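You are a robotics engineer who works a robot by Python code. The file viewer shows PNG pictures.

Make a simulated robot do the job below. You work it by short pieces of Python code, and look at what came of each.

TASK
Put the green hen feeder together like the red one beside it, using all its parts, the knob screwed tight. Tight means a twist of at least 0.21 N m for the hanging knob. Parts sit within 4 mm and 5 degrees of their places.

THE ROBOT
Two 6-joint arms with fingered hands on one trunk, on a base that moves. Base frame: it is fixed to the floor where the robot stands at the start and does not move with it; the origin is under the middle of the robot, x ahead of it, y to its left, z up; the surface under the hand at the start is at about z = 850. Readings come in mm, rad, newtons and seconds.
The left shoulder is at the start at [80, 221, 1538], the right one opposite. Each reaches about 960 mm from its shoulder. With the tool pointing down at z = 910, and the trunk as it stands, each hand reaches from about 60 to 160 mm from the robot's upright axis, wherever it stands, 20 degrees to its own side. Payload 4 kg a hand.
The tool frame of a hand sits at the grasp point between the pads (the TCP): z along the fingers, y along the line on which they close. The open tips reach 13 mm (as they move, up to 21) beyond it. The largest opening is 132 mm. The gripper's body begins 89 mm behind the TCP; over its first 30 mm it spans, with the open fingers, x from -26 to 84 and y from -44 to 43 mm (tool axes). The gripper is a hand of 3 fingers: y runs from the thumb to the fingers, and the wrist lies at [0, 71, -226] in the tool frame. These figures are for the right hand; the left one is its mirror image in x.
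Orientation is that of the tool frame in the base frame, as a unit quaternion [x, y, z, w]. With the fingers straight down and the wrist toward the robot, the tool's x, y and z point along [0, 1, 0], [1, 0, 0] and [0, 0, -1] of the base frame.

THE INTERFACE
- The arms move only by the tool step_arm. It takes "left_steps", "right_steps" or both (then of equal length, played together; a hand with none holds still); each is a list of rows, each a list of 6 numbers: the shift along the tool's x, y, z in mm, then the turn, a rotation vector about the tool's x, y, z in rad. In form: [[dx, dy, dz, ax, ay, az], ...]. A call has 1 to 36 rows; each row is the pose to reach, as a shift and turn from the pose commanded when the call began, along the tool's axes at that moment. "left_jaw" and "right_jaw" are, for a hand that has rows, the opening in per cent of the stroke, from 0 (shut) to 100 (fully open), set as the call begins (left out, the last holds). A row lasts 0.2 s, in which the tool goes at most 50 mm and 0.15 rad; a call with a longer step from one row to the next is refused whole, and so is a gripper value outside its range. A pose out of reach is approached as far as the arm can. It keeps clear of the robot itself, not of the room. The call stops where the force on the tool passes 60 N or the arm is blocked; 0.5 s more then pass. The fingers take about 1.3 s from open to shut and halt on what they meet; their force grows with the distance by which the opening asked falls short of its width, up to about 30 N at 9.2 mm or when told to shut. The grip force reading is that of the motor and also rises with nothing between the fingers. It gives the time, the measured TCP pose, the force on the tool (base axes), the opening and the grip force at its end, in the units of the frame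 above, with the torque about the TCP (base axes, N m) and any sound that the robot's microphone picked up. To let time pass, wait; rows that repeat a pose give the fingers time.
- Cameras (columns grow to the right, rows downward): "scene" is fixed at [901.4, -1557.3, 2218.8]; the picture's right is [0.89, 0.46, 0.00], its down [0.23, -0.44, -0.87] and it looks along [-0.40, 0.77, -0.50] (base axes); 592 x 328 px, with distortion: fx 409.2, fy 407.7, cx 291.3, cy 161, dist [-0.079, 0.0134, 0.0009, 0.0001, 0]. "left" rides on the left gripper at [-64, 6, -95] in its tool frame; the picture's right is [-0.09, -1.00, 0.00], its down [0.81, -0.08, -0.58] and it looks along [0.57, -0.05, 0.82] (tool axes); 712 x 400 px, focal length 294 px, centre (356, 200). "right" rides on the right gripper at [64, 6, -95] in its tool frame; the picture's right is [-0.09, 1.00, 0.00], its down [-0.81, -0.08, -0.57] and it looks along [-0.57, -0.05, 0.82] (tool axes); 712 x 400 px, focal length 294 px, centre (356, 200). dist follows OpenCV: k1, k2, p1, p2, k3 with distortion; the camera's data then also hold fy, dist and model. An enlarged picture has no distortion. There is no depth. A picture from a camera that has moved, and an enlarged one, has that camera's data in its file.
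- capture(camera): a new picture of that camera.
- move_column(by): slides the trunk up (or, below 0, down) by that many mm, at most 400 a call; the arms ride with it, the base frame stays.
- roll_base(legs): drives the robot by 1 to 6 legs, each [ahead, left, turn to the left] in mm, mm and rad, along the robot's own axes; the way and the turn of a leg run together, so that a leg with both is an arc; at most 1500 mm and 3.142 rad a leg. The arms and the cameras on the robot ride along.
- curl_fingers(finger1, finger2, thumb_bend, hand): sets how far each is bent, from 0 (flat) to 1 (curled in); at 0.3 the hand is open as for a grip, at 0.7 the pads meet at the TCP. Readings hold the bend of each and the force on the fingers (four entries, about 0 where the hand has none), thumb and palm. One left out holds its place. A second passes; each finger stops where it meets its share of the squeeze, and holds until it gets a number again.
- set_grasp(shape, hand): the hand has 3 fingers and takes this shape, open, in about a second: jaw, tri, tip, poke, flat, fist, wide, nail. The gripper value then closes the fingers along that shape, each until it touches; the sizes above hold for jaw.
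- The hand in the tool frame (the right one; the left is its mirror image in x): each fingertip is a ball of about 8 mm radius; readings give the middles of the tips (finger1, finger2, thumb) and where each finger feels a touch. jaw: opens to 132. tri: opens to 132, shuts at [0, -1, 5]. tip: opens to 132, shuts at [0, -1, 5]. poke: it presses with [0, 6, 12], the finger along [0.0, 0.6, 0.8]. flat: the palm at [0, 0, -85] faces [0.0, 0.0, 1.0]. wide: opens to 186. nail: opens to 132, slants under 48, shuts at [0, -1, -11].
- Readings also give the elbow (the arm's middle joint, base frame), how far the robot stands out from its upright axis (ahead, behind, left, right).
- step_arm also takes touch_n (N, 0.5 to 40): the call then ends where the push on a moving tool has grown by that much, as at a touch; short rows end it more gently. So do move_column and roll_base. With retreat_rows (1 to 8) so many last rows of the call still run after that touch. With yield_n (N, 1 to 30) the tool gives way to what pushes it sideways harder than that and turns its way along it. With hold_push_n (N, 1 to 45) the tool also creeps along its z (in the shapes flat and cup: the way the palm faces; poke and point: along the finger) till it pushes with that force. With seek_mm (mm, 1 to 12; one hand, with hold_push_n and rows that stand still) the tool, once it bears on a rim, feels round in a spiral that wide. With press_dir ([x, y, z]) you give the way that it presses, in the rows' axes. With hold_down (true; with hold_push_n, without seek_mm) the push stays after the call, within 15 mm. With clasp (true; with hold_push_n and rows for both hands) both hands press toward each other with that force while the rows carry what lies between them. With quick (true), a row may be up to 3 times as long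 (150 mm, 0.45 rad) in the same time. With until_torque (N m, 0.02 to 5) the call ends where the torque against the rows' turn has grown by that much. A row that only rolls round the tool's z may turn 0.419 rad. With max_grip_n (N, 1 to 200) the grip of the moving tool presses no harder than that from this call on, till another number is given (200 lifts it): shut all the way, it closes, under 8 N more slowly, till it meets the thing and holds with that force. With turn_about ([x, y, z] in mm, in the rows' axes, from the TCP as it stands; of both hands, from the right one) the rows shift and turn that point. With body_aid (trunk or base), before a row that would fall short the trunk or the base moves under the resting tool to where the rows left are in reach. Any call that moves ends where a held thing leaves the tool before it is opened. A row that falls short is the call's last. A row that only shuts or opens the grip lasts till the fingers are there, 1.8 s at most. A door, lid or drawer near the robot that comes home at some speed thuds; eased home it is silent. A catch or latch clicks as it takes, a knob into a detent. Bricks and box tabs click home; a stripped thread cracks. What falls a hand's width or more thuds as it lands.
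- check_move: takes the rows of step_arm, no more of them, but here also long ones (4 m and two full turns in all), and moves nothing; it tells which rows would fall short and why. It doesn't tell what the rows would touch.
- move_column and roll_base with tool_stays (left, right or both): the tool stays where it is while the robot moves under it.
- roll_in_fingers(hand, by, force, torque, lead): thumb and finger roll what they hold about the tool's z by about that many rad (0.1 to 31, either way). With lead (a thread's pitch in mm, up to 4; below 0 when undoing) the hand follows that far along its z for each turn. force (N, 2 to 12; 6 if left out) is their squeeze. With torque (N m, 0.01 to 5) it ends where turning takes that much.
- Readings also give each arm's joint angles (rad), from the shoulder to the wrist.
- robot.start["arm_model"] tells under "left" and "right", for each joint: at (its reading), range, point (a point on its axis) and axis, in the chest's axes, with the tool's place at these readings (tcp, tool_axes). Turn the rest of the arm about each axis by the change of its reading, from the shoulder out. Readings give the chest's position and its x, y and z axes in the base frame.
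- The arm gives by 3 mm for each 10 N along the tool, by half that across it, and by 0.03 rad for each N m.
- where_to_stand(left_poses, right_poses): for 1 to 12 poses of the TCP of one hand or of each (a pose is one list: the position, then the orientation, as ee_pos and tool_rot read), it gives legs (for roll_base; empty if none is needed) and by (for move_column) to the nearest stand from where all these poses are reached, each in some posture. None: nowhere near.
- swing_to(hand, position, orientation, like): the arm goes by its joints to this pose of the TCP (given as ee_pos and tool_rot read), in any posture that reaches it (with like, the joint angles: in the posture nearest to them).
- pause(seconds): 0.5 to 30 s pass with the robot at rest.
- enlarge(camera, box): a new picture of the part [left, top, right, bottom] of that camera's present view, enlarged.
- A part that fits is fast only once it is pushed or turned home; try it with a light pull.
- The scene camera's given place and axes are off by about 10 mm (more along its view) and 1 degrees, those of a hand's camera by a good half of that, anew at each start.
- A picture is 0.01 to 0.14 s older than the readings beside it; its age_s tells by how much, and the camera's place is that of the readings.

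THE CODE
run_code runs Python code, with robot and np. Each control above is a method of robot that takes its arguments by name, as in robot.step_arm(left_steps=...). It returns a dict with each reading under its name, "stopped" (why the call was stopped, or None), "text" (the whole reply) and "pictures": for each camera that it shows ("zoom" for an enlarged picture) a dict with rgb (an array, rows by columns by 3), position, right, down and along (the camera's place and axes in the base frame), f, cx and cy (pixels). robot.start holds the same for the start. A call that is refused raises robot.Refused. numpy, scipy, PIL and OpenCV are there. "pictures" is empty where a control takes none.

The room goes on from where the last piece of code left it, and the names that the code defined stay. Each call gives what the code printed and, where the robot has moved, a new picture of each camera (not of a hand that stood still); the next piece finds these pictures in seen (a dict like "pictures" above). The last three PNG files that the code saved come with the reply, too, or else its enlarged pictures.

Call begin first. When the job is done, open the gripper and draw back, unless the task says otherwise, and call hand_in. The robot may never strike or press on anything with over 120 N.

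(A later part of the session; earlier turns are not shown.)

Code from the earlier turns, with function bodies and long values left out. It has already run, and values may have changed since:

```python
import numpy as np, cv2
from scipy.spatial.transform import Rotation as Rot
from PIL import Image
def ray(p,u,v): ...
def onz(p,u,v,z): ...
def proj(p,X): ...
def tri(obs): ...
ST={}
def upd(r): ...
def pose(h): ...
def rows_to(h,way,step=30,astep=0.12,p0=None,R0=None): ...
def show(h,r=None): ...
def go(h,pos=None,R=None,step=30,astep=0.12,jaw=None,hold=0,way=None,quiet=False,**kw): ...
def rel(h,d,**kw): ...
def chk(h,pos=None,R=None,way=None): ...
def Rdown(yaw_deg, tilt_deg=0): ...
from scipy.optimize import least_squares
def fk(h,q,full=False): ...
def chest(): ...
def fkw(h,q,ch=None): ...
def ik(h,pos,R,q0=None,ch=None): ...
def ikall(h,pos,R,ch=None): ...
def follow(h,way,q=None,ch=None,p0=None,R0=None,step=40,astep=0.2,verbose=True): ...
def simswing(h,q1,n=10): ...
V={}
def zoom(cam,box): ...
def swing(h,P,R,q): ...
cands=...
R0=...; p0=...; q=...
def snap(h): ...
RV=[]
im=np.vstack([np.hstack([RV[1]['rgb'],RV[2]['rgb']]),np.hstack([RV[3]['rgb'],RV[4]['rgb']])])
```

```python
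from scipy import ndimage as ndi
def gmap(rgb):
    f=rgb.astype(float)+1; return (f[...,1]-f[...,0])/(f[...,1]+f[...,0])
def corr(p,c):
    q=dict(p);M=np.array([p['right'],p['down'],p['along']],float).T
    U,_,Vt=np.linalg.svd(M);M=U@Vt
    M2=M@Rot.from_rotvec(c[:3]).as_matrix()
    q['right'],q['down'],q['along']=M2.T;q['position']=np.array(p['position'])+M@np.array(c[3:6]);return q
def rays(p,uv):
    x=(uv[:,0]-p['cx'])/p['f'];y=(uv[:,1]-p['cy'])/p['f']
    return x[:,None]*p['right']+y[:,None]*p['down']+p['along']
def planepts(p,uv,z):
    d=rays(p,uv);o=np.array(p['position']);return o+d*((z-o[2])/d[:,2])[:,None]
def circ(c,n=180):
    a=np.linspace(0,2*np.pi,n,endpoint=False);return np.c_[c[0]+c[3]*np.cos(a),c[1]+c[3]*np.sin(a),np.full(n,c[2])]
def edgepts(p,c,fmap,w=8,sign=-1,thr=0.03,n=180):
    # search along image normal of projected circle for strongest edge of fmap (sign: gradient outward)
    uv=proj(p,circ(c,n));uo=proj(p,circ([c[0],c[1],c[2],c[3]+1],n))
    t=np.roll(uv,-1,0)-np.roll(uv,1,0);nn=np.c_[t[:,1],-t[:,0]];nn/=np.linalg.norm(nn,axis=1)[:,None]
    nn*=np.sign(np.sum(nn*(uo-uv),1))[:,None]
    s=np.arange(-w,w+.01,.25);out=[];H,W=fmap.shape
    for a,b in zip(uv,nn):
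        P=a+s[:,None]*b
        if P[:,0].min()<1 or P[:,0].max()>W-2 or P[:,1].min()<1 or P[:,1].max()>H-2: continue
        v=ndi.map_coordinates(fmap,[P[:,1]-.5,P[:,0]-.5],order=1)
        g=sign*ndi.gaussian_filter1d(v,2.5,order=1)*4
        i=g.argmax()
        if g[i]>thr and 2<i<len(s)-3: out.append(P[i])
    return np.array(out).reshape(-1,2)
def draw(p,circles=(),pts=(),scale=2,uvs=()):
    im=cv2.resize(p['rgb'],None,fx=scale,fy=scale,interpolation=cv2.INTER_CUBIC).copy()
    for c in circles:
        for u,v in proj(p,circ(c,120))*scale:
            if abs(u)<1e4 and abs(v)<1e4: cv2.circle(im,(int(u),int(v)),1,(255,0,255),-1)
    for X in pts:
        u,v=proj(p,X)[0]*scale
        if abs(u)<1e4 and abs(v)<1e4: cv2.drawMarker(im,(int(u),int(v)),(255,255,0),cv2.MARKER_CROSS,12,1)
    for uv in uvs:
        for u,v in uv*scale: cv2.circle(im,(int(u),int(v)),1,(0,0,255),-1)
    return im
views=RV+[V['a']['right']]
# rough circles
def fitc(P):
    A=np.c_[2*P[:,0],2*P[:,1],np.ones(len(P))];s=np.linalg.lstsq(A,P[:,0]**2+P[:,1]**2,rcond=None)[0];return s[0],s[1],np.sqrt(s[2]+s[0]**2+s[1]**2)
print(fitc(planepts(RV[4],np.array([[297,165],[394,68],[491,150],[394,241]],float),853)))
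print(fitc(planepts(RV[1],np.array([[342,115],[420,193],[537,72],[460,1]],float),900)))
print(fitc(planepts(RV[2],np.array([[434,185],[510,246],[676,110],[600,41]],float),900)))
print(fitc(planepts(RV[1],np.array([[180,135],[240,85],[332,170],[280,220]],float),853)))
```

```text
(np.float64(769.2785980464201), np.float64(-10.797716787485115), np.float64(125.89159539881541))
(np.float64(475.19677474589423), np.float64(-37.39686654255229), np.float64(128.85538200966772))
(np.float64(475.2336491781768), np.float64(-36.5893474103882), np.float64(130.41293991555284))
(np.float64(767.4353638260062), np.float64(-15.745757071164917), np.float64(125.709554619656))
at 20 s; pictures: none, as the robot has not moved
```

```python
def cres(p,uv,c):
    P=planepts(p,uv,c[2]);d=np.hypot(P[:,0]-c[0],P[:,1]-c[1])-c[3]
    return d*p['f']/np.linalg.norm(P-p['position'],axis=1)
x=np.r_[np.zeros(6),768,-13,853,126,475,-37,900,129.5]
G=[gmap(p['rgb']) for p in views]
ptobs=[[(RV[1],507,230),(V['rod2'],614,286)],[(V['a']['right'],148,125),(RV[2],43,61)]]
for it in range(3):
    E=[]
    for p,g in zip(views,G):
        pc=corr(p,x[:6])
        E.append((edgepts(pc,x[6:10],g,w=6 if it==0 else 2.5,thr=0.08),edgepts(pc,x[10:14],g,w=6 if it==0 else 2.5,thr=0.08)))
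    def f(x):
        o=[x[:3]/0.01*1.0,x[3:6]/5*1.0]
        for p,(e1,e2) in zip(views,E):
            pc=corr(p,x[:6])
            if len(e1):o.append(cres(pc,e1,x[6:10])*0.5)
            if len(e2):o.append(cres(pc,e2,x[10:14])*0.5)
        return np.concatenate(o)
    s=least_squares(f,x,loss='soft_l1',f_scale=0.3);x=s.x
    print(x,np.median(np.abs(s.fun))*2,[(len(a),len(b)) for a,b in E])
J=s.jac;print(np.sqrt(np.diag(np.linalg.inv(J.T@J))))
CR=x[:6].copy();RING=x[6:10].copy();PAN=x[10:14].copy()
Image.fromarray(np.vstack([draw(corr(views[i],CR),[RING,PAN]) for i in (1,3)])).save('m.png')
for ob in ptobs: print(tri([(corr(p,CR),u,v) for p,u,v in ob]))
```

```text
[  0.005  -0.004  -0.007  -2.473  12.165  -9.086 770.732 -16.344 872.1   123.682 482.464 -38.213 914.472 128.958] 0.3914464180691701 [(180, 105), (180, 160), (180, 146), (180, 71), (180, 31), (180, 109)]
[  0.004  -0.003  -0.006  -3.143   8.354  -4.025 770.84  -16.643 865.92  123.651 482.693 -38.316 908.175 129.116] 0.3869588804459987 [(180, 105), (180, 163), (180, 147), (180, 73), (180, 35), (180, 111)]
[  0.004  -0.003  -0.006  -3.479   7.381  -3.062 770.878 -16.745 864.612 123.688 482.761 -38.353 906.813 129.205] 0.3639141197667081 [(180, 105), (180, 163), (180, 147), (180, 73), (180, 36), (180, 111)]
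[ 0.002  0.002  0.002  0.995 10.067 14.199  0.54   0.576 17.387  0.348  0.692  1.009 17.339  0.489]
(array([ 482.508,  -37.99 , 1145.07 ]), [1.1455722015998973, 1.1455722015997356])
(array([ 978.721, -298.852,  876.92 ]), [0.1424478962688886, 0.14244789626895862])
at 20 s; pictures: m.png
```

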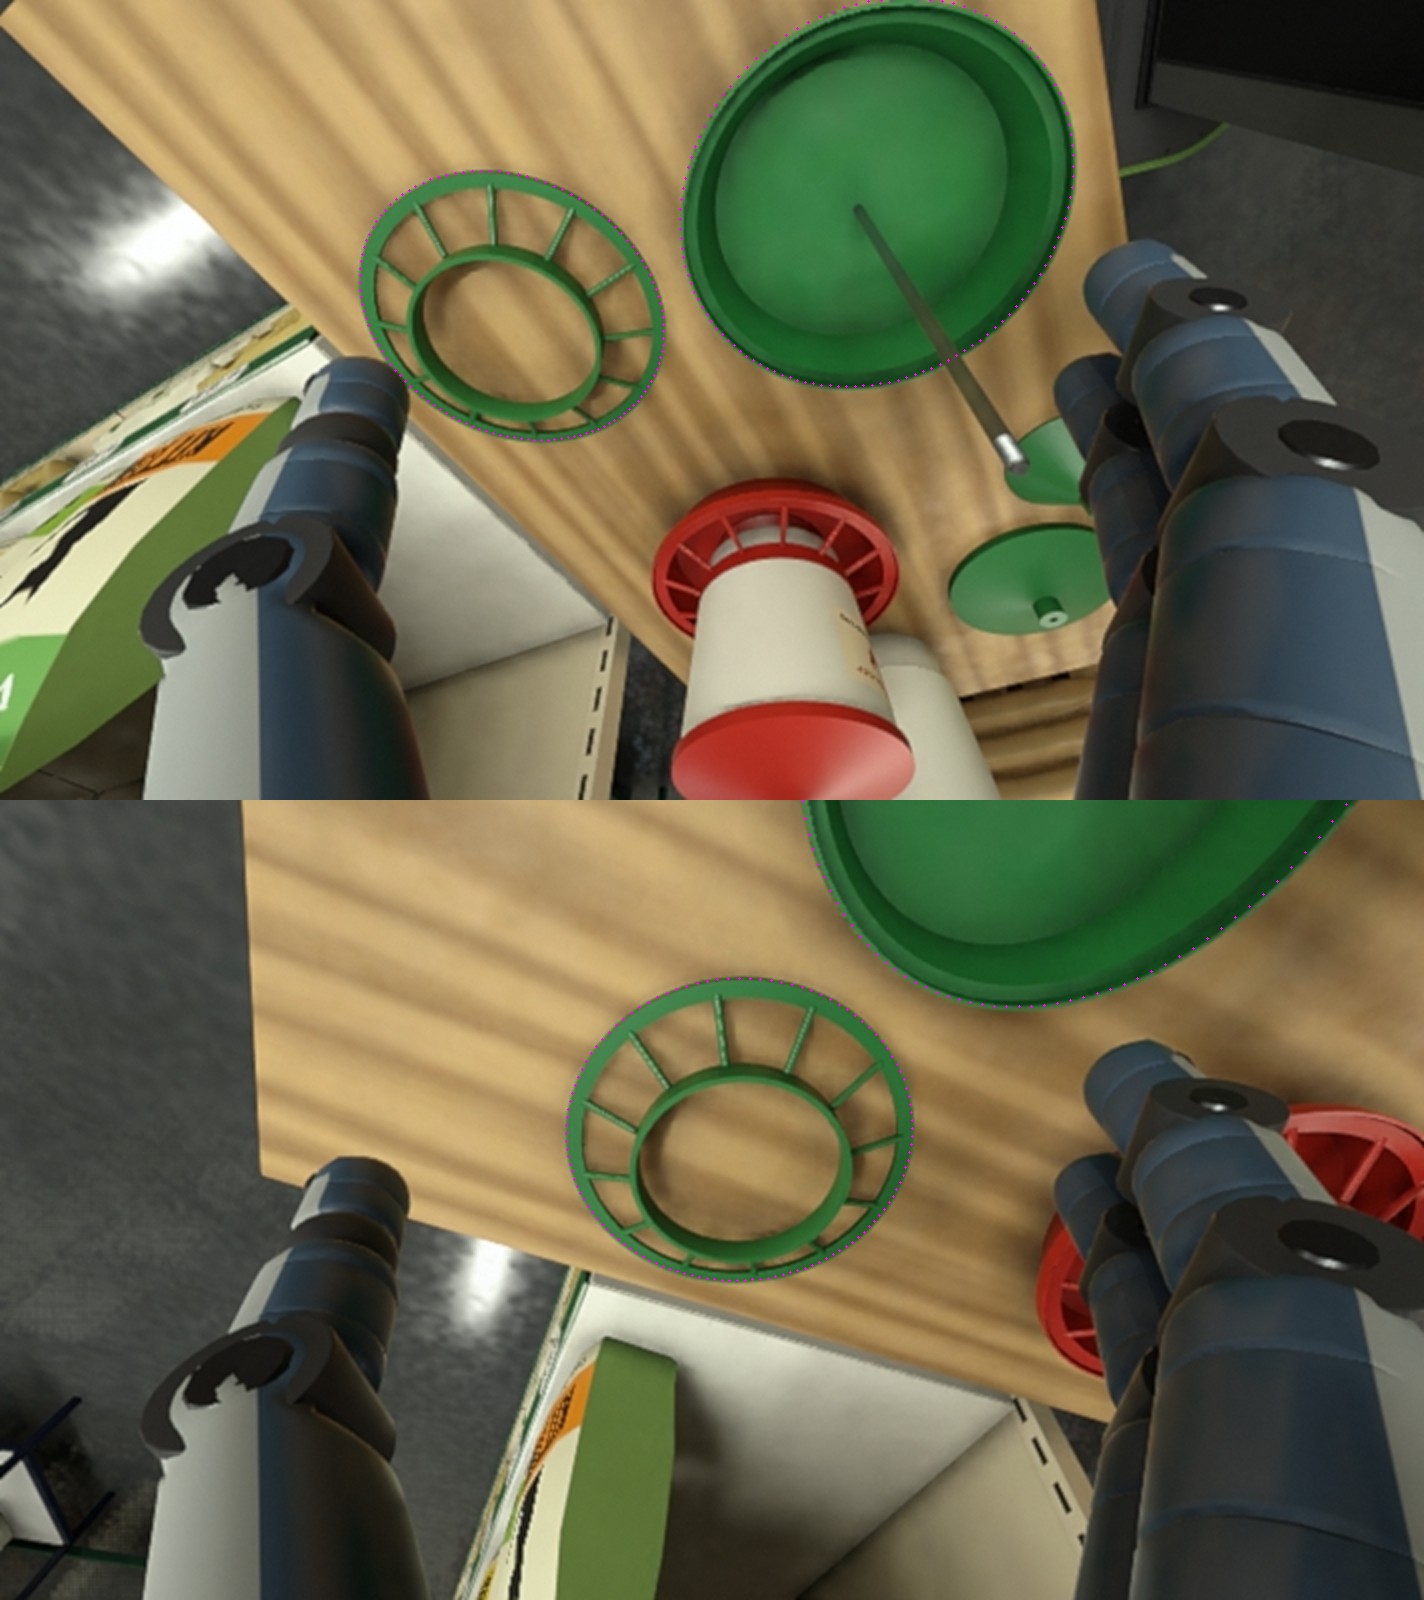

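```python
go('right',[660,-230,1000],Rdown(130))
for sh in('tri','nail','tip'):
    r=upd(robot.set_grasp(shape=sh,hand='right'));print(sh,ST['right_fingertips'],ST['right_bend'])
    for j in (30,5):
        go('right',jaw=j,hold=3,quiet=True);print(' ',j,ST['right_gripper_width'],ST['right_fingertips'],ST['right_bend'])
```

```text
right pos [ 657.6 -229.4  999.1] z [-0.005  0.007 -1.   ] y [-0.641  0.767  0.008] F [0.7, 0.4, 0.6] T [0.01, 0.02, 0.01] w 132.3 g 0.0 stop None
tri [[12.5, 73.8, 5.3], [-11.5, 73.8, 4.7], [0.2, -75.0, 4.0]] [0.3, 0.3, 0.3]
  30 39.2 [[12.0, 27.6, 4.2], [-12.2, 27.4, 4.6], [-0.3, -27.9, 4.4]] [0.58, 0.58, 0.58]
  5 6.5 [[13.1, 11.0, 4.2], [-12.1, 11.7, 5.2], [0.0, -11.6, 4.0]] [0.68, 0.68, 0.68]
nail [[11.9, 71.7, 6.2], [-11.3, 72.1, 5.6], [1.1, -74.1, 4.6]] [0.31, 0.31, 0.3]
  30 39.5 [[11.0, 26.4, -11.0], [-12.0, 26.7, -11.4], [-0.4, -29.4, -11.9]] [0.63, 0.63, 0.48]
  5 6.1 [[12.1, 11.5, -11.3], [-11.2, 10.6, -11.2], [0.1, -11.9, -11.6]] [0.73, 0.73, 0.56]
tip [[12.9, 71.6, 5.3], [-11.6, 72.0, 5.3], [0.7, -73.4, 4.7]] [0.31, 0.31, 0.28]
  30 39.3 [[11.9, 27.9, 4.9], [-11.7, 28.0, 4.6], [0.2, -29.2, 4.1]] [0.58, 0.58, 0.58]
  5 6.4 [[11.9, 10.9, 5.4], [-11.6, 10.9, 4.9], [-0.2, -12.2, 4.3]] [0.69, 0.69, 0.68]
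at 38 s; pictures: scene, right
```

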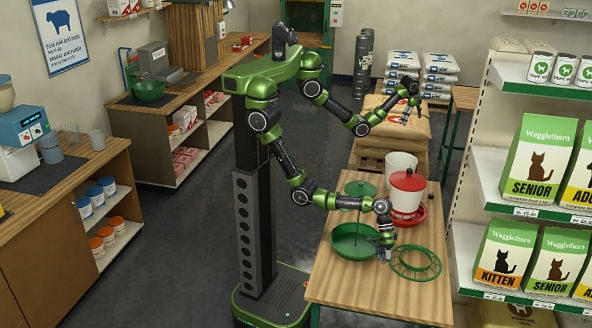

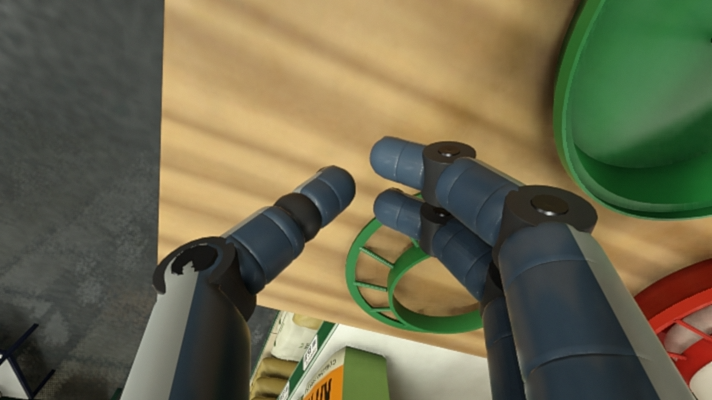

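```python
def camtool(p,h=None):
    # picture expressed in tool frame
    P,R=p['hand'] if 'hand' in p else pose(h);q=dict(p)
    q['position']=R.inv().apply(np.array(p['position'])-P)
    for k in('right','down','along'):q[k]=R.inv().apply(p[k])
    return q
FT1=snap('right');ft=camtool(FT1);print({k:ft[k] for k in('position','right','down','along')})
tips=np.array([[12,11.2,4.8],[-12,11.2,4.8],[0,-11.9,4.2]])
print(proj(ft,tips),proj(corr(ft,CR),tips))
zf=zoom('right',[290,120,450,240]);zf['hand']=FT1['hand']
go('right',[660,-230,900],Rdown(130))
r=go('right',[660,-230,852],Rdown(130),step=2,touch_n=3)
r=upd(robot.pause(seconds=0.6));show('right');print(ST['right_fingertips'],ST['right_finger forces'])
```

```text
{'position': array([ 62.545,   6.259, -93.857]), 'right': array([-0.093,  0.996, -0.001]), 'down': array([-0.813, -0.076, -0.577]), 'along': array([-0.575, -0.052,  0.817])}
[[381.414 156.376]
 [383.878 207.775]
 [324.829 189.006]] [[391.048 139.718]
 [392.25  191.823]
 [335.207 172.328]]
right pos [ 660.  -229.8  897.8] z [ 0.002  0.005 -1.   ] y [-0.645  0.765  0.002] F [0.3, -0.2, -0.1] T [0.01, -0.01, -0.03] w 6.4 g 0.0 stop None
right pos [ 660.9 -232.   863.4] z [ 0.002  0.005 -1.   ] y [-0.645  0.765  0.002] F [-0.3, 0.4, 0.7] T [0.02, -0.04, -0.01] w 7.1 g 0.0 stop stopped in row 20 (right hand): the force on the tool changed by as much as was asked; the commanded pose now lies on the row's line, as far along as the tool got
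right pos [ 660.5 -232.1  863.3] z [ 0.002  0.005 -1.   ] y [-0.645  0.765  0.002] F [-0.1, 0.2, 0.5] T [-0.01, 0.02, 0.02] w 7.8 g 0.0 stop None
[[11.9, 10.9, 5.4], [-11.6, 10.9, 4.9], [0.5, -13.2, 3.9]] [0.1, 0.1, 0.0, 0.1, 0.5, 0.0]
at 44 s; pictures: scene, right, 053_zoom.png
```

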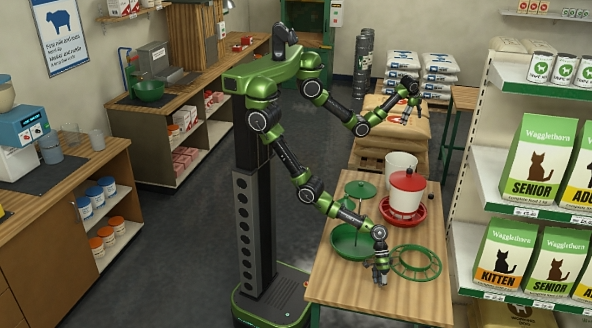

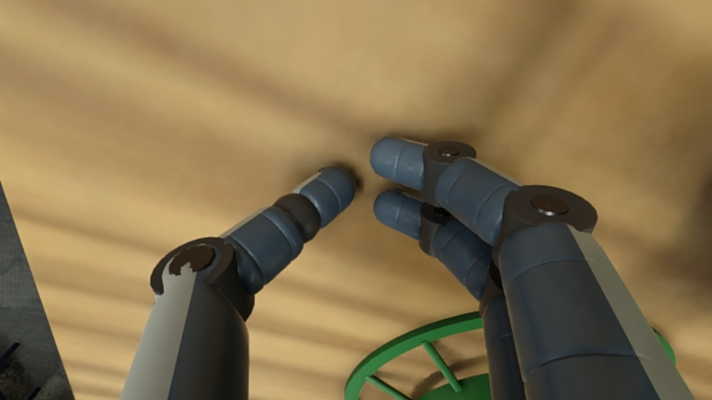

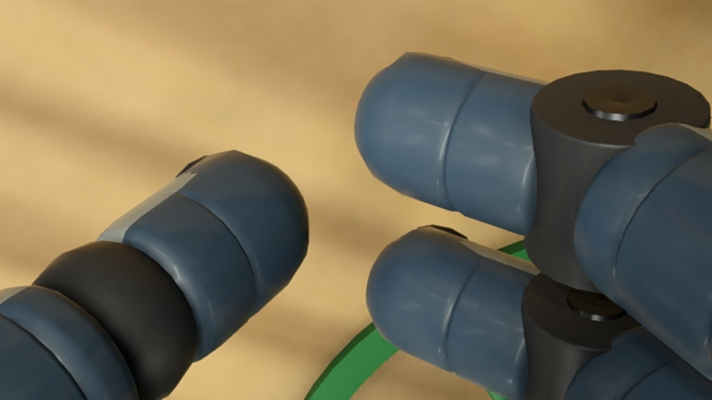

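```python
go('right',[660,-230,1000],Rdown(130))
for p in RV+[FT1]:
    q=camtool(p);print(q['position'],q['along'],q['right'])
zft=camtool(zf)
tipuv=np.array([[428,127],[428,290],[243,222]],float)
def f(x):
    o=[x[:3]/0.01*1.0,x[3:6]/5*1.0,[(x[8]-852)/0.7]]
    o.append(((proj(corr(zft,x[:6]),tips)-tipuv)/3.33/2).ravel())
    for i,(p,(e1,e2)) in enumerate(zip(views,E)):
        d=x[14+6*i:20+6*i];pc=corr(corr(p,x[:6]),d);o.append(d[:3]/0.002);o.append(d[3:]/0.6)
        if len(e1):o.append(cres(pc,e1,x[6:10])*0.7)
        if len(e2):o.append(cres(pc,e2,x[10:14])*0.7)
    return np.concatenate(o)
s=least_squares(f,np.r_[x[:14],np.zeros(36)],loss='soft_l1',f_scale=1);x=s.x
print(x[:14],np.median(np.abs(s.fun)));print(x[14:].reshape(-1,6));print(s.fun[:13])
CR=x[:6].copy();RING=x[6:10].copy();PAN=x[10:14].copy()
for ob in ptobs: print(tri([(corr(p,CR),u,v) for p,u,v in ob]))
print(onz(corr(V['rod2'],CR),103,93,853),onz(corr(RV[1],CR),430,104,853))
```

```text
right pos [ 660.8 -229.2 1001.7] z [-0.005 -0.004 -1.   ] y [-0.638  0.77   0.   ] F [0.7, 0.8, 0.3] T [-0.04, 0.01, -0.02] w 7.9 g 0.0 stop None
[ 62.543   5.942 -94.962] [-0.572 -0.054  0.818] [-0.094  0.996 -0.   ]
[ 61.945   7.043 -95.278] [-0.574 -0.055  0.817] [-0.093  0.996  0.002]
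[ 61.958   7.853 -94.25 ] [-0.573 -0.054  0.818] [-0.093  0.996  0.001]
[ 62.644   7.532 -94.642] [-0.572 -0.052  0.819] [-0.091  0.996 -0.   ]
[ 63.664   7.899 -93.528] [-0.574 -0.054  0.817] [-0.093  0.996  0.001]
[ 62.545   6.259 -93.857] [-0.575 -0.052  0.817] [-0.093  0.996 -0.001]
[  0.004  -0.002  -0.012  -3.359   0.868   2.582 771.361 -16.435 852.069 124.979 480.367 -40.107 894.368 130.368] 0.1408482488924875
[[-0.002  0.001  0.002 -0.003  0.427  0.028]
 [ 0.003  0.002 -0.    -0.307 -0.034 -0.664]
 [ 0.002 -0.001  0.     0.376  0.031  0.657]
 [ 0.001 -0.001 -0.001 -0.145 -0.184  0.858]
 [-0.002 -0.    -0.001 -0.244 -0.014  0.004]
 [-0.001 -0.001  0.     0.209  0.013 -0.416]]
[ 0.393 -0.197 -1.214 -0.672  0.174  0.516  0.098  0.399 -1.769  0.784  0.227 -1.303  0.419]
(array([ 481.682,  -40.759, 1136.539]), [0.8992576427280844, 0.8992576427281859])
(array([ 976.463, -298.823,  872.115]), [0.13296324600438675, 0.13296324600442616])
[483.279 -42.222 853.   ] [480.937 -40.555 853.   ]
at 46 s; pictures: scene, right
```

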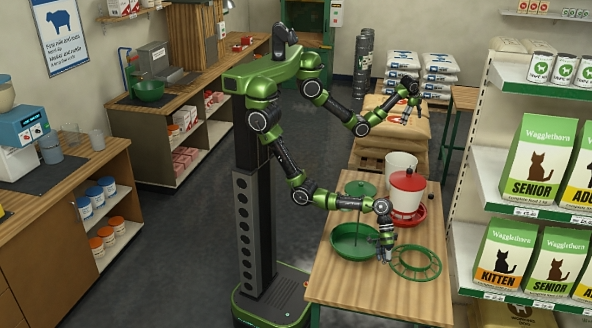

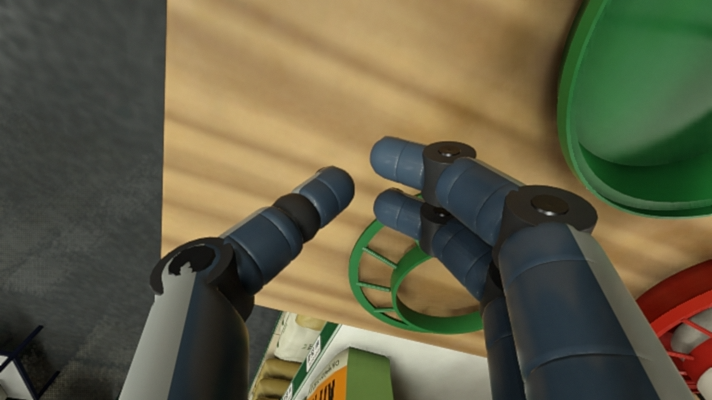

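```python
LV=[snap('left')]
cands=[([400,640,1230],Rdown(-108)),([300,520,1130],Rdown(-105)),([280,400,1100],Rdown(-125))]
q=None;p0,R0=pose('left')
for c in cands:
    q=follow('left',[c],q=q,p0=p0,R0=R0);p0,R0=np.array(c[0],float),c[1]
print(fitc(planepts(LV[0],np.array([[229,45],[320,143],[403,55],[260,118]],float),1070)))
print(onz(corr(RV[1],CR),526,309,895))
```

```text
end q [ 0.87  0.49  0.    1.94 -0.25 -1.76 -2.89] min margin 0.12 max err 0.0
end q [ 0.85 -0.04  0.    2.32 -0.29 -1.64 -2.8 ] min margin 0.13 max err 0.0
end q [ 0.65 -0.39  0.    2.53 -0.2  -1.46 -2.88] min margin 0.04 max err 0.0
(np.float64(520.8023918951965), np.float64(587.2499056566304), np.float64(84.5737874068724))
[336.01  452.415 895.   ]
at 46 s; pictures: none, as the robot has not moved
```

```python
for c in cands:
    r=go('left',*c); LV.append(snap('left'))
    if r['stopped']:break
im=np.vstack([np.hstack([LV[0]['rgb'],LV[1]['rgb']]),np.hstack([LV[2]['rgb'],LV[-1]['rgb']])]);Image.fromarray(im).save('m.png')
```

```text
left pos [ 400.1  638.9 1230.5] z [ 0.006  0.001 -1.   ] y [-0.31  -0.951 -0.003] F [-0.3, -0.1, -0.3] T [0.02, 0.0, -0.02] w 131.9 g 0.1 stop None
left pos [ 299.2  521.1 1130.7] z [-0.004  0.001 -1.   ] y [-0.258 -0.966  0.001] F [0.6, -0.2, 0.9] T [0.0, 0.03, -0.01] w 131.9 g 0.0 stop None
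left pos [ 281.1  400.3 1100.4] z [-0.008  0.002 -1.   ] y [-0.574 -0.819  0.002] F [0.4, -0.1, 0.0] T [-0.01, 0.03, -0.01] w 131.9 g 0.0 stop None
at 51 s; pictures: scene, left, m.png
```

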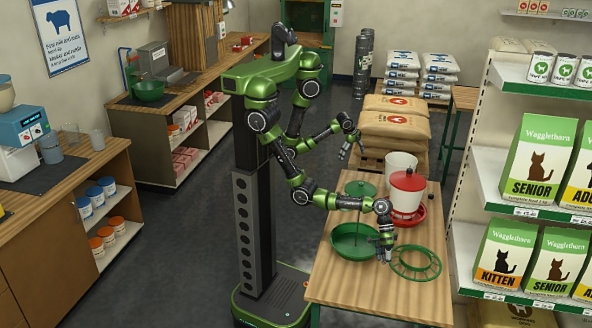

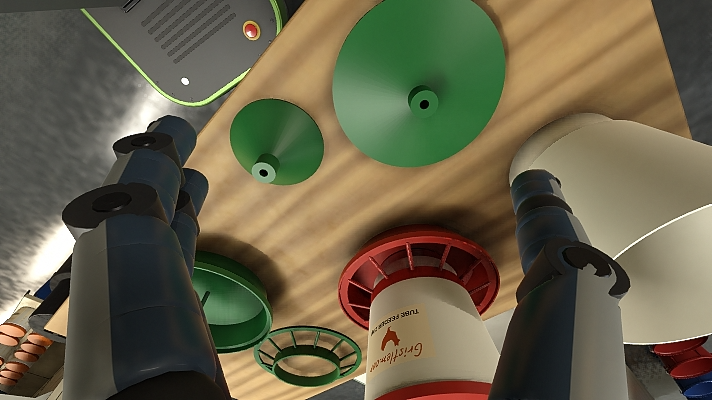

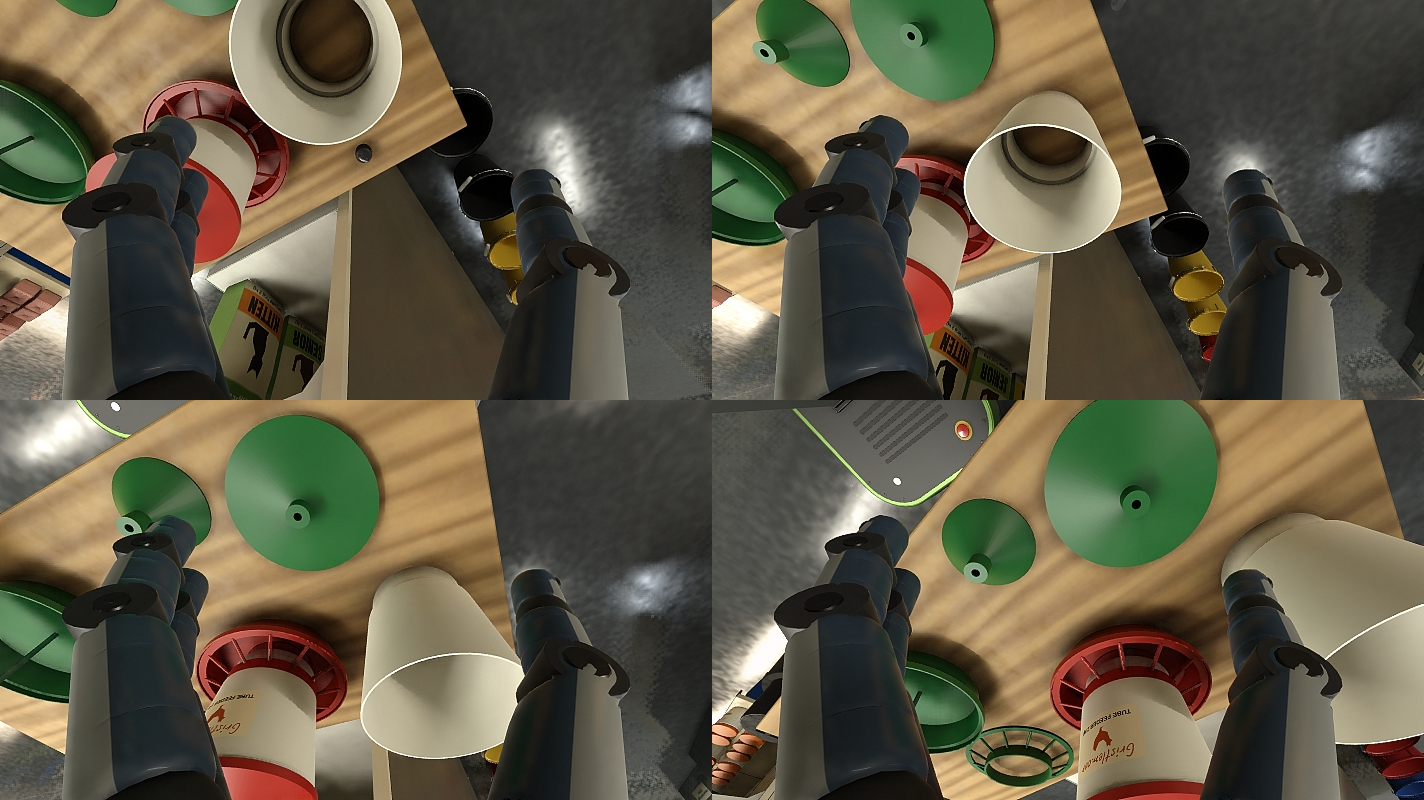

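```python
V['cone1']=zoom('left',[215,90,340,195])
V['lid1']=zoom('left',[370,70,480,132])
V['red3']=zoom('left',[320,215,520,330])
```

```text
at 51 s; pictures: 068_zoom.png, 069_zoom.png, 070_zoom.png
```

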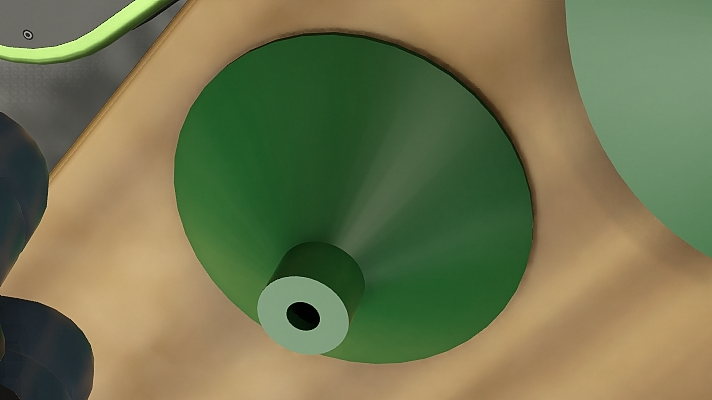

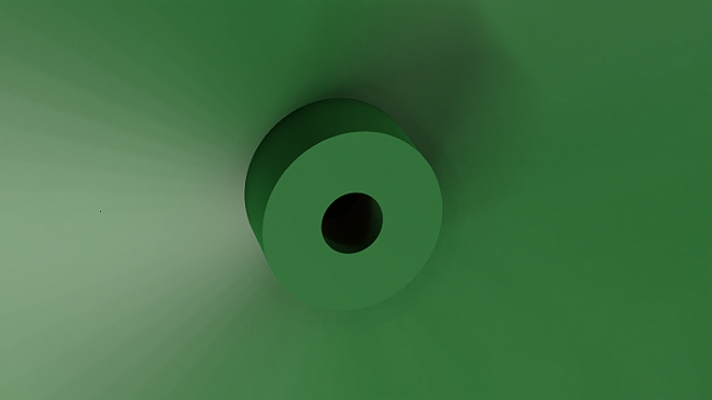

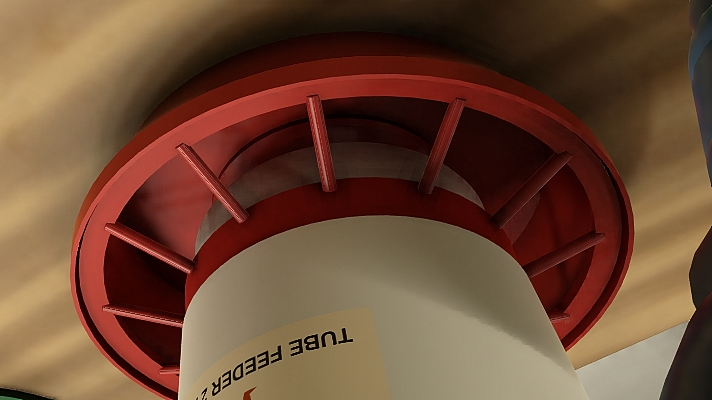

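```python
upd(robot.set_grasp(shape='tip',hand='left'))
go('left',jaw=5,hold=3);print(ST['left_fingertips'])
FL=snap('left');zl=zoom('left',[263,120,476,240]);zl['hand']=FL['hand']
for p in LV+[FL]:
    q=camtool(p);print(q['position'],q['along'],q['right'])
print(tri([(LV[1],199,35),(LV[2],297,116),(V['lid1'],352,223)]))
print(tri([(LV[1],52,52),(LV[2],129,127),(V['cone1'],303,316)]))
```

```text
left pos [ 281.7  401.9 1099.9] z [-0.005  0.004 -1.   ] y [-0.572 -0.82  -0.   ] F [-1.1, -0.1, -0.4] T [-0.02, -0.01, -0.03] w 6.7 g 0.0 stop None
[[-11.8, 10.7, 5.0], [11.3, 11.4, 5.1], [-0.2, -12.6, 3.7]]
[-63.319   3.266 -94.121] [ 0.573 -0.054  0.818] [-0.092 -0.996 -0.001]
[-62.773   3.64  -94.965] [ 0.573 -0.052  0.818] [-0.093 -0.996  0.001]
[-64.41    4.81  -94.443] [ 0.573 -0.055  0.818] [-0.093 -0.996 -0.002]
[-64.571   6.015 -95.596] [ 0.572 -0.056  0.818] [-0.093 -0.996 -0.002]
[-62.965   4.983 -94.404] [ 0.574 -0.051  0.817] [-0.09  -0.996  0.001]
(array([338.607, 447.871, 893.082]), [0.9096709137817449, 1.4074200055047463, 0.7630742930087427])
(array([314.718, 261.441, 907.694]), [0.7200484126688886, 1.3289041302180957, 0.7926331041474962])
at 56 s; pictures: scene, left, 074_zoom.png
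```

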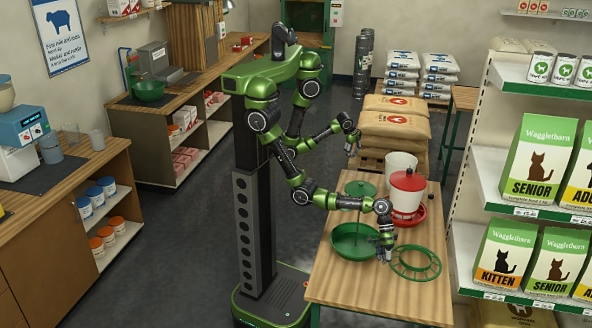

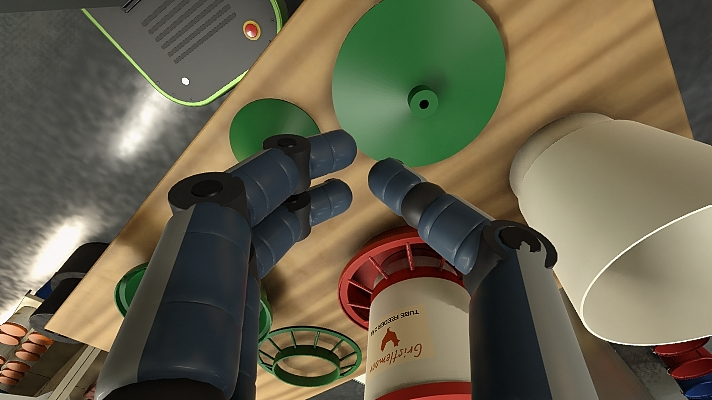

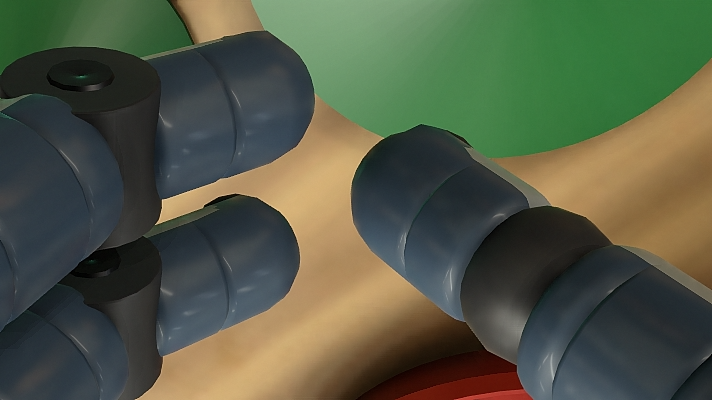

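```python
def nomcam(h):
    sg=1 if h=='right' else -1
    M=np.array([[-0.0927,0.9957*sg,0],[-0.8137*sg,-0.0763,-0.5765],[-0.5733*sg,-0.0535,0.8175]])
    U,_,Vt=np.linalg.svd(M);M=U@Vt
    return np.array([64.*sg,6,-95]),M
def toolcam(p,h):
    t,M=nomcam(h);q=dict(p);q['position']=t;q['right'],q['down'],q['along']=M;return q
def handfrom(p,h):
    t,M=nomcam(h);W=np.array([p['right'],p['down'],p['along']]);R=Rot.from_matrix(W.T@M)
    return np.array(p['position'])-R.apply(t),R
zlt=toolcam(zl,'left');tipsL=np.array([[-12,11.2,4.8],[12,11.2,4.8],[0,-11.9,4.2]]);tipuvL=np.array([[243,100],[238,257],[418,194]],float)
viewsL=LV[:3]+[FL]
GL=[gmap(p['rgb']) for p in viewsL]
BL=[p['rgb'][...,2].astype(float)/255 for p in viewsL]
print(fitc(planepts(LV[2],np.array([[225,75],[300,15],[380,95],[310,171]],float),856)))
print(fitc(planepts(V['cone1'],np.array([[175,170],[330,35],[532,220],[385,363]],float),851)))
obsL={'lid':[(LV[1],199,35),(LV[2],297.5,116),(V['lid1'],352,223)],'cone':[(LV[1],52,52),(LV[2],129,127),(V['cone1'],303,316)]}
for z in (1050,1060,1070,1080):
  print(z,np.round(fitc(planepts(LV[0],np.array([[229,45],[320,144],[402,55],[260,119]],float),z)),1),np.round(fitc(planepts(LV[1],np.array([[253,185],[330,124],[410,190],[335,252]],float),z)),1))
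```

```text
(np.float64(335.53689593225914), np.float64(450.25657588216416), np.float64(95.2883754225408))
(np.float64(311.47138644278624), np.float64(268.83293080326774), np.float64(58.52090845715124))
1050 [524.6 582.7  89.7] [520.6 586.   88. ]
1060 [523.3 584.5  87. ] [514.  588.5  84.8]
1070 [522.  586.3  84.3] [507.4 591.   81.6]
1080 [520.6 588.1  81.6] [500.8 593.5  78.4]
at 56 s; pictures: none, as the robot has not moved
```

```python
from scipy.ndimage import gaussian_filter
def ridge(rgb):
    g=rgb.astype(float).min(2)/255; return gaussian_filter(g,0.7)
def ridgepts(p,c,fmap,w=5,n=120):
    uv=proj(p,circ(c,n));t=np.roll(uv,-1,0)-np.roll(uv,1,0);nn=np.c_[t[:,1],-t[:,0]];nn/=np.linalg.norm(nn,axis=1)[:,None]
    s=np.arange(-w,w+.01,.25);out=[];H,W=fmap.shape
    for a,b in zip(uv,nn):
        P=a+s[:,None]*b
        if P[:,0].min()<1 or P[:,0].max()>W-2 or P[:,1].min()<1 or P[:,1].max()>H-2: continue
        v=ndi.map_coordinates(fmap,[P[:,1]-.5,P[:,0]-.5],order=1);g=-ndi.gaussian_filter1d(v,3,order=2)*16;i=g.argmax()
        if g[i]>0.03 and 2<i<len(s)-3 and v[i]>0.6: out.append(P[i])
    return np.array(out).reshape(-1,2)
RD=[ridge(p['rgb']) for p in viewsL]
y=np.r_[np.zeros(6), 336,450,856,95, 311.5,268.5,851,58.5, 524,584,1048,90, 895,912,np.zeros(24)]
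for it in range(4):
    EL=[]
    for i,(p,g,rd) in enumerate(zip(viewsL,GL,RD)):
        pc=corr(corr(p,y[:6]),y[20+6*i:26+6*i]);w=7 if it==0 else 3
        pe=LV[3] if i==3 else p
        EL.append([edgepts(pc,y[6:10],g,w=w,thr=0.05),edgepts(pc,y[10:14],g,w=w,thr=0.05),ridgepts(pc,y[14:18],rd,w=w),edgepts(pc,RING,g,w=w,thr=.05) if i==3 else np.zeros((0,2)),edgepts(pc,PAN,g,w=w,thr=.08,n=90) if i<2 else np.zeros((0,2))])
    def f(y):
        o=[y[:3]/0.01,y[3:6]/5,[(y[12]-851)/0.7]]
        o.append(((proj(corr(zlt,y[:6]),tipsL)-tipuvL)/3.33/2).ravel())
        for k,c in(('lid',[y[6],y[7],y[18]]),('cone',[y[10],y[11],y[19]])):
            for p,u,v in obsL[k]: o.append((proj(corr(p,y[:6]),c)[0]-[u,v])*294/p['f']/0.7)
        for i,(p,es) in enumerate(zip(viewsL,EL)):
            d=y[20+6*i:26+6*i];pc=corr(corr(p,y[:6]),d);o.append(d[:3]/0.001);o.append(d[3:]/0.5)
            for e,c in zip(es,(y[6:10],y[10:14],y[14:18],RING,PAN)):
                if len(e):o.append(cres(pc,e,c)*0.5)
        return np.concatenate(o)
    s=least_squares(f,y,loss='soft_l1',f_scale=0.7);y=s.x
print(y[:20],np.median(np.abs(s.fun)));print(y[20:].reshape(-1,6));print(s.fun[:25]);print([[len(e) for e in es] for es in EL])
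CL=y[:6].copy();LID=y[6:10].copy();CONE=y[10:14].copy();TUBE=y[14:18].copy();LIDTOP=y[18];CONETOP=y[19]
Image.fromarray(np.vstack([draw(corr(p,CL),[RING,PAN,LID,CONE,TUBE]) for p in (LV[1],LV[3])])).save('m.png')
```

```text
[  -0.005   -0.005    0.006   -1.724    4.571   -7.155  338.747  445.425  858.512   96.715  312.924  262.041  850.727   60.181  526.9    578.063
 1050.045   90.901  902.338  921.168] 0.10331627265514251
[[-0.     0.    -0.    -0.202  0.202  0.37 ]
 [ 0.001 -0.     0.001 -0.51  -0.177 -0.108]
 [-0.001  0.     0.     0.014  0.447  0.114]
 [ 0.    -0.002 -0.    -0.303 -1.123 -0.617]]
[-0.456 -0.528  0.577 -0.345  0.914 -1.431 -0.389  0.553 -0.62   0.042  0.169  0.546  0.483  0.011 -0.174  0.773  1.632  0.091 -0.472 -0.963 -0.332
  0.786  2.518  1.027 -0.328]
[[34, 46, 86, 0, 29], [111, 135, 120, 0, 17], [180, 134, 92, 0, 0], [135, 95, 60, 131, 0]]
at 56 s; pictures: m.png
```

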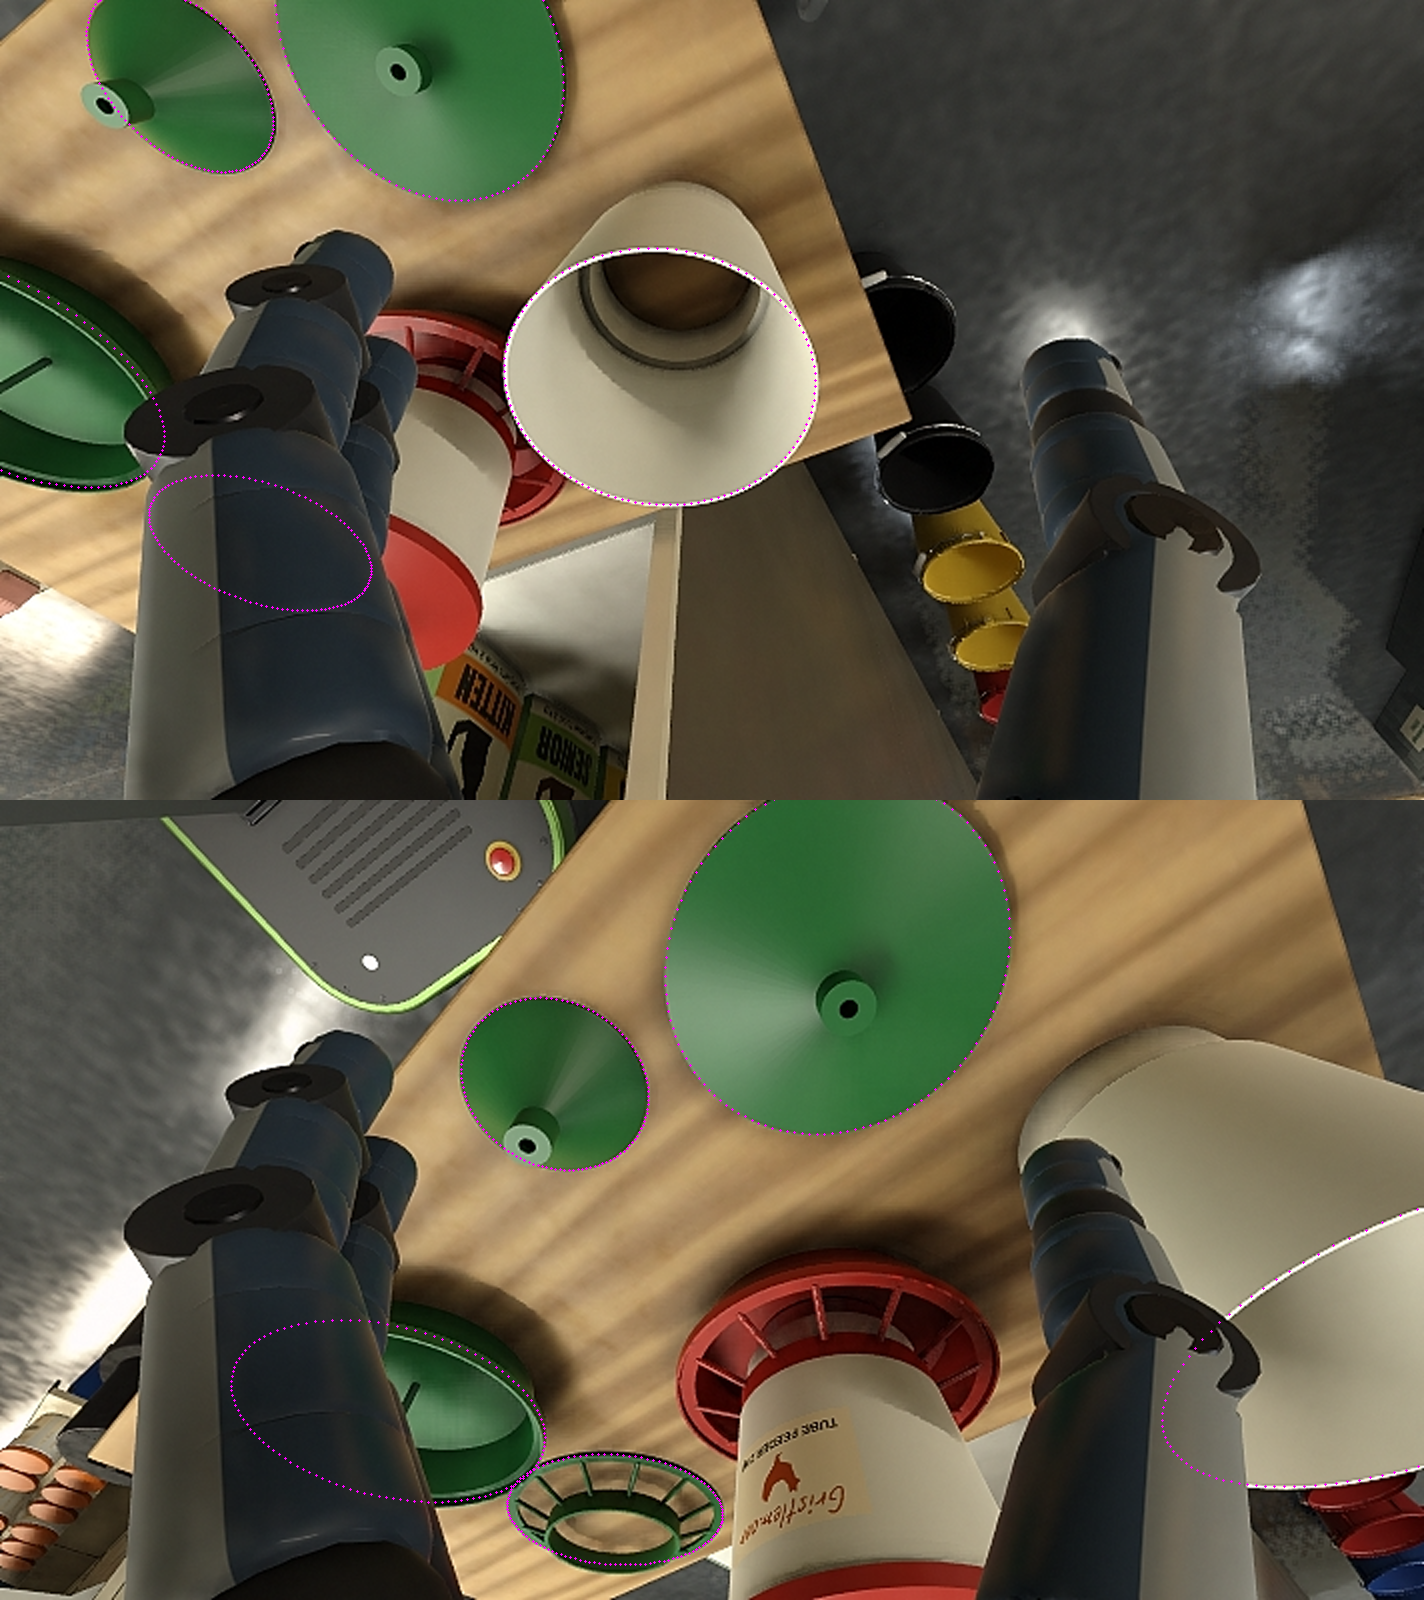

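```python
c1=corr(V['cone1'],CL);l1=corr(V['lid1'],CL)
A=lambda *a:np.array(a,float)
print('cone top',fitc(planepts(c1,A([258,308],[294,276],[349,320],[312,355]),CONETOP)))
print('cone hole',fitc(planepts(c1,A([286,315],[300,302],[320,318],[306,330]),CONETOP)))
def zonaxis(p,u,v,cx,cy,r):
    o,d=ray(p,u,v);a=d[0]**2+d[1]**2;b=2*((o[0]-cx)*d[0]+(o[1]-cy)*d[1]);c=(o[0]-cx)**2+(o[1]-cy)**2-r*r
    D=b*b-4*a*c
    if D<0: t=-b/2/a;return ('miss',(o+d*t)[2],np.hypot(*(o+d*t-[cx,cy,0])[:2]))
    return [(o+d*(-b+s*np.sqrt(D))/2/a)[2] for s in(-1,1)]
print('cone boss base',zonaxis(c1,317,241,CONE[0],CONE[1],13))
print('lid top',fitc(planepts(l1,A([263,232],[365,131],[442,208],[343,310]),LIDTOP)))
print('lid hole',fitc(planepts(l1,A([321,227],[355,193],[383,219],[349,253]),LIDTOP)))
print('lid boss base',zonaxis(l1,335,98,LID[0],LID[1],15),zonaxis(l1,290,110,LID[0],LID[1],15))
r1=corr(V['ring1'],CR)
for z in (865,870,875,880,885):
    print(z,'collar outer',np.round(fitc(planepts(r1,A([230,250],[352,143],[472,245],[352,344]),z)),1),'inner',np.round(fitc(planepts(r1,A([240,245],[352,151],[463,245],[352,334]),z)),1))
print('ring inner',fitc(planepts(r1,A([176,215],[350,59],[523,215],[350,353]),854)))
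for uv in ([292,62],[395,58],[483,103],[525,180],[518,258],[172,194],[208,116],[186,270]):
    P=onz(r1,*uv,856);print('spoke',np.degrees(np.arctan2(P[1]-RING[1],P[0]-RING[0])).round(1),end=' ')
print()
rd=corr(V['rod2'],CR)
print('rod dia',np.linalg.norm(onz(rd,553,238,1125)-onz(rd,536,286,1125)))
r2=corr(V['red2'],CR);r3=corr(V['red3'],CL)
print('red pan',fitc(planepts(r3,A([71,275],[360,74],[633,220],[200,110]),894)))
```

```text
cone top (np.float64(312.9644224646236), np.float64(261.2517949193613), np.float64(13.101055482683185))
cone hole (np.float64(312.78019361451675), np.float64(261.12914071828055), np.float64(4.77536878759545))
cone boss base [np.float64(899.2103444360083), np.float64(862.56982526583)]
lid top (np.float64(339.03054385432785), np.float64(445.2688308642028), np.float64(14.100675123361237))
lid hole (np.float64(339.0632043930465), np.float64(445.2171092570869), np.float64(4.809517897602274))
lid boss base [np.float64(886.6212705575598), np.float64(810.1936077431862)] [np.float64(884.2497355879059), np.float64(788.574952310217)]
865 collar outer [777.   -5.4  79. ] inner [775.6  -6.8  72.2]
870 collar outer [775.3  -8.2  78.1] inner [773.9  -9.6  71.3]
875 collar outer [773.6 -11.1  77.1] inner [772.1 -12.5  70.5]
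880 collar outer [771.8 -13.9  76.2] inner [770.4 -15.3  69.6]
885 collar outer [770.1 -16.8  75.3] inner [768.7 -18.2  68.8]
ring inner (np.float64(769.5286779891617), np.float64(-18.27044383487373), np.float64(112.52569246197739))
spoke -107.7 spoke -136.6 spoke -166.1 spoke 163.8 spoke 134.3 spoke -47.6 spoke -77.6 spoke -17.8 
rod dia 7.716357516234003
red pan (np.float64(630.6790967477392), np.float64(313.2058258701375), np.float64(132.35978591135265))
at 56 s; pictures: none, as the robot has not moved
```

```python
def Rtilt(h,alpha,theta):
    if h=='right': return Rdown(alpha+90)*Rot.from_euler('y',-theta,degrees=True)
    return Rdown(alpha-90)*Rot.from_euler('y',theta,degrees=True)
def best(h,P,R,q0=None):
    q,e,m=ik(h,P,R,q0 if q0 is not None else [0,0.4,0,1.6,-0.4,-1.2,-2.0]);return q.round(2).tolist(),round(e,1),round(m,2)
ROD=np.array([480.8,-40.4,1136.5])
for h,als in(('left',(-70,-50,-30,-10,10)),('right',(20,40,60,80,100))):
    for al in als:
        R=Rtilt(h,al,27)
        print(h,al)
        for P in([313,262,911],[481,-40,1240],[481,-40,913]): print('    ',best(h,P,R))
```

```text
left -70
     ([0.35, -0.58, 0.0, 2.04, 0.25, -0.76, -3.0], np.float64(44.8), 0.0)
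     ([-0.56, 0.25, 0.0, 2.28, -0.3, -1.75, -2.24], np.float64(0.0), 0.26)
     ([-0.56, -0.06, 0.0, 1.61, -0.41, -0.81, -1.89], np.float64(0.0), 0.96)
left -50
     ([0.53, -0.64, 0.0, 2.03, 0.37, -0.64, -3.0], np.float64(4.8), 0.0)
     ([-0.67, 0.26, 0.0, 2.26, -0.62, -1.86, -1.99], np.float64(0.0), 0.15)
     ([-0.68, -0.04, 0.0, 1.59, -0.7, -1.07, -1.4], np.float64(0.0), 0.94)
left -30
     ([0.28, -0.69, 0.0, 2.04, -0.37, -0.58, -1.97], np.float64(0.0), 0.46)
     ([-0.77, 0.3, 0.0, 2.18, -0.9, -2.01, -1.76], np.float64(2.3), 0.0)
     ([-0.77, 0.03, 0.0, 1.51, -0.81, -1.37, -1.05], np.float64(0.0), 0.64)
left -10
     ([-0.08, -0.67, 0.0, 2.03, -0.8, -1.0, -1.16], np.float64(0.0), 0.48)
     ([-0.83, 0.27, 0.0, 2.12, -1.07, -2.01, -1.5], np.float64(39.9), 0.0)
     ([-0.82, 0.13, 0.0, 1.39, -0.81, -1.64, -0.76], np.float64(0.0), 0.36)
left 10
     ([-0.3, -0.59, 0.0, 2.0, -0.83, -1.45, -0.8], np.float64(0.0), 0.56)
     ([-0.84, 0.25, 0.0, 2.07, -1.14, -2.01, -1.25], np.float64(84.3), 0.0)
     ([-0.84, 0.26, 0.0, 1.22, -0.73, -1.87, -0.47], np.float64(0.0), 0.14)
right 20
     ([-1.35, 0.46, 0.0, 0.91, -0.71, -1.78, -0.4], np.float64(0.0), 0.22)
     ([-0.65, 0.21, 0.0, 2.3, -0.94, -2.01, -1.76], np.float64(11.1), 0.0)
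     ([-0.65, -0.07, 0.0, 1.61, -0.81, -1.41, -1.02], np.float64(0.0), 0.6)
right 40
     ([-1.34, 0.31, 0.0, 1.14, -0.81, -1.59, -0.71], np.float64(0.0), 0.41)
     ([-0.55, 0.19, 0.0, 2.37, -0.66, -1.91, -1.99], np.float64(0.0), 0.1)
     ([-0.55, -0.14, 0.0, 1.68, -0.71, -1.1, -1.36], np.float64(0.0), 0.88)
right 60
     ([-1.29, 0.19, 0.0, 1.3, -0.81, -1.34, -1.02], np.float64(0.0), 0.57)
     ([-0.42, 0.17, 0.0, 2.4, -0.33, -1.79, -2.23], np.float64(0.0), 0.17)
     ([-0.42, -0.16, 0.0, 1.71, -0.44, -0.83, -1.85], np.float64(0.0), 0.86)
right 80
     ([-1.21, 0.12, 0.0, 1.39, -0.71, -1.05, -1.36], np.float64(0.0), 0.65)
     ([-0.29, 0.19, 0.0, 2.36, 0.03, -1.74, -2.49], np.float64(0.0), 0.2)
     ([-0.29, -0.13, 0.0, 1.68, 0.04, -0.73, -2.52], np.float64(0.0), 0.48)
right 100
     ([-1.11, 0.1, 0.0, 1.42, -0.45, -0.8, -1.84], np.float64(0.0), 0.76)
     ([-0.19, 0.25, 0.0, 2.27, 0.35, -1.76, -2.74], np.float64(0.0), 0.25)
     ([-0.23, -0.06, 0.0, 1.62, 0.35, -0.84, -3.0], np.float64(13.3), 0.0)
at 56 s; pictures: none, as the robot has not moved
```

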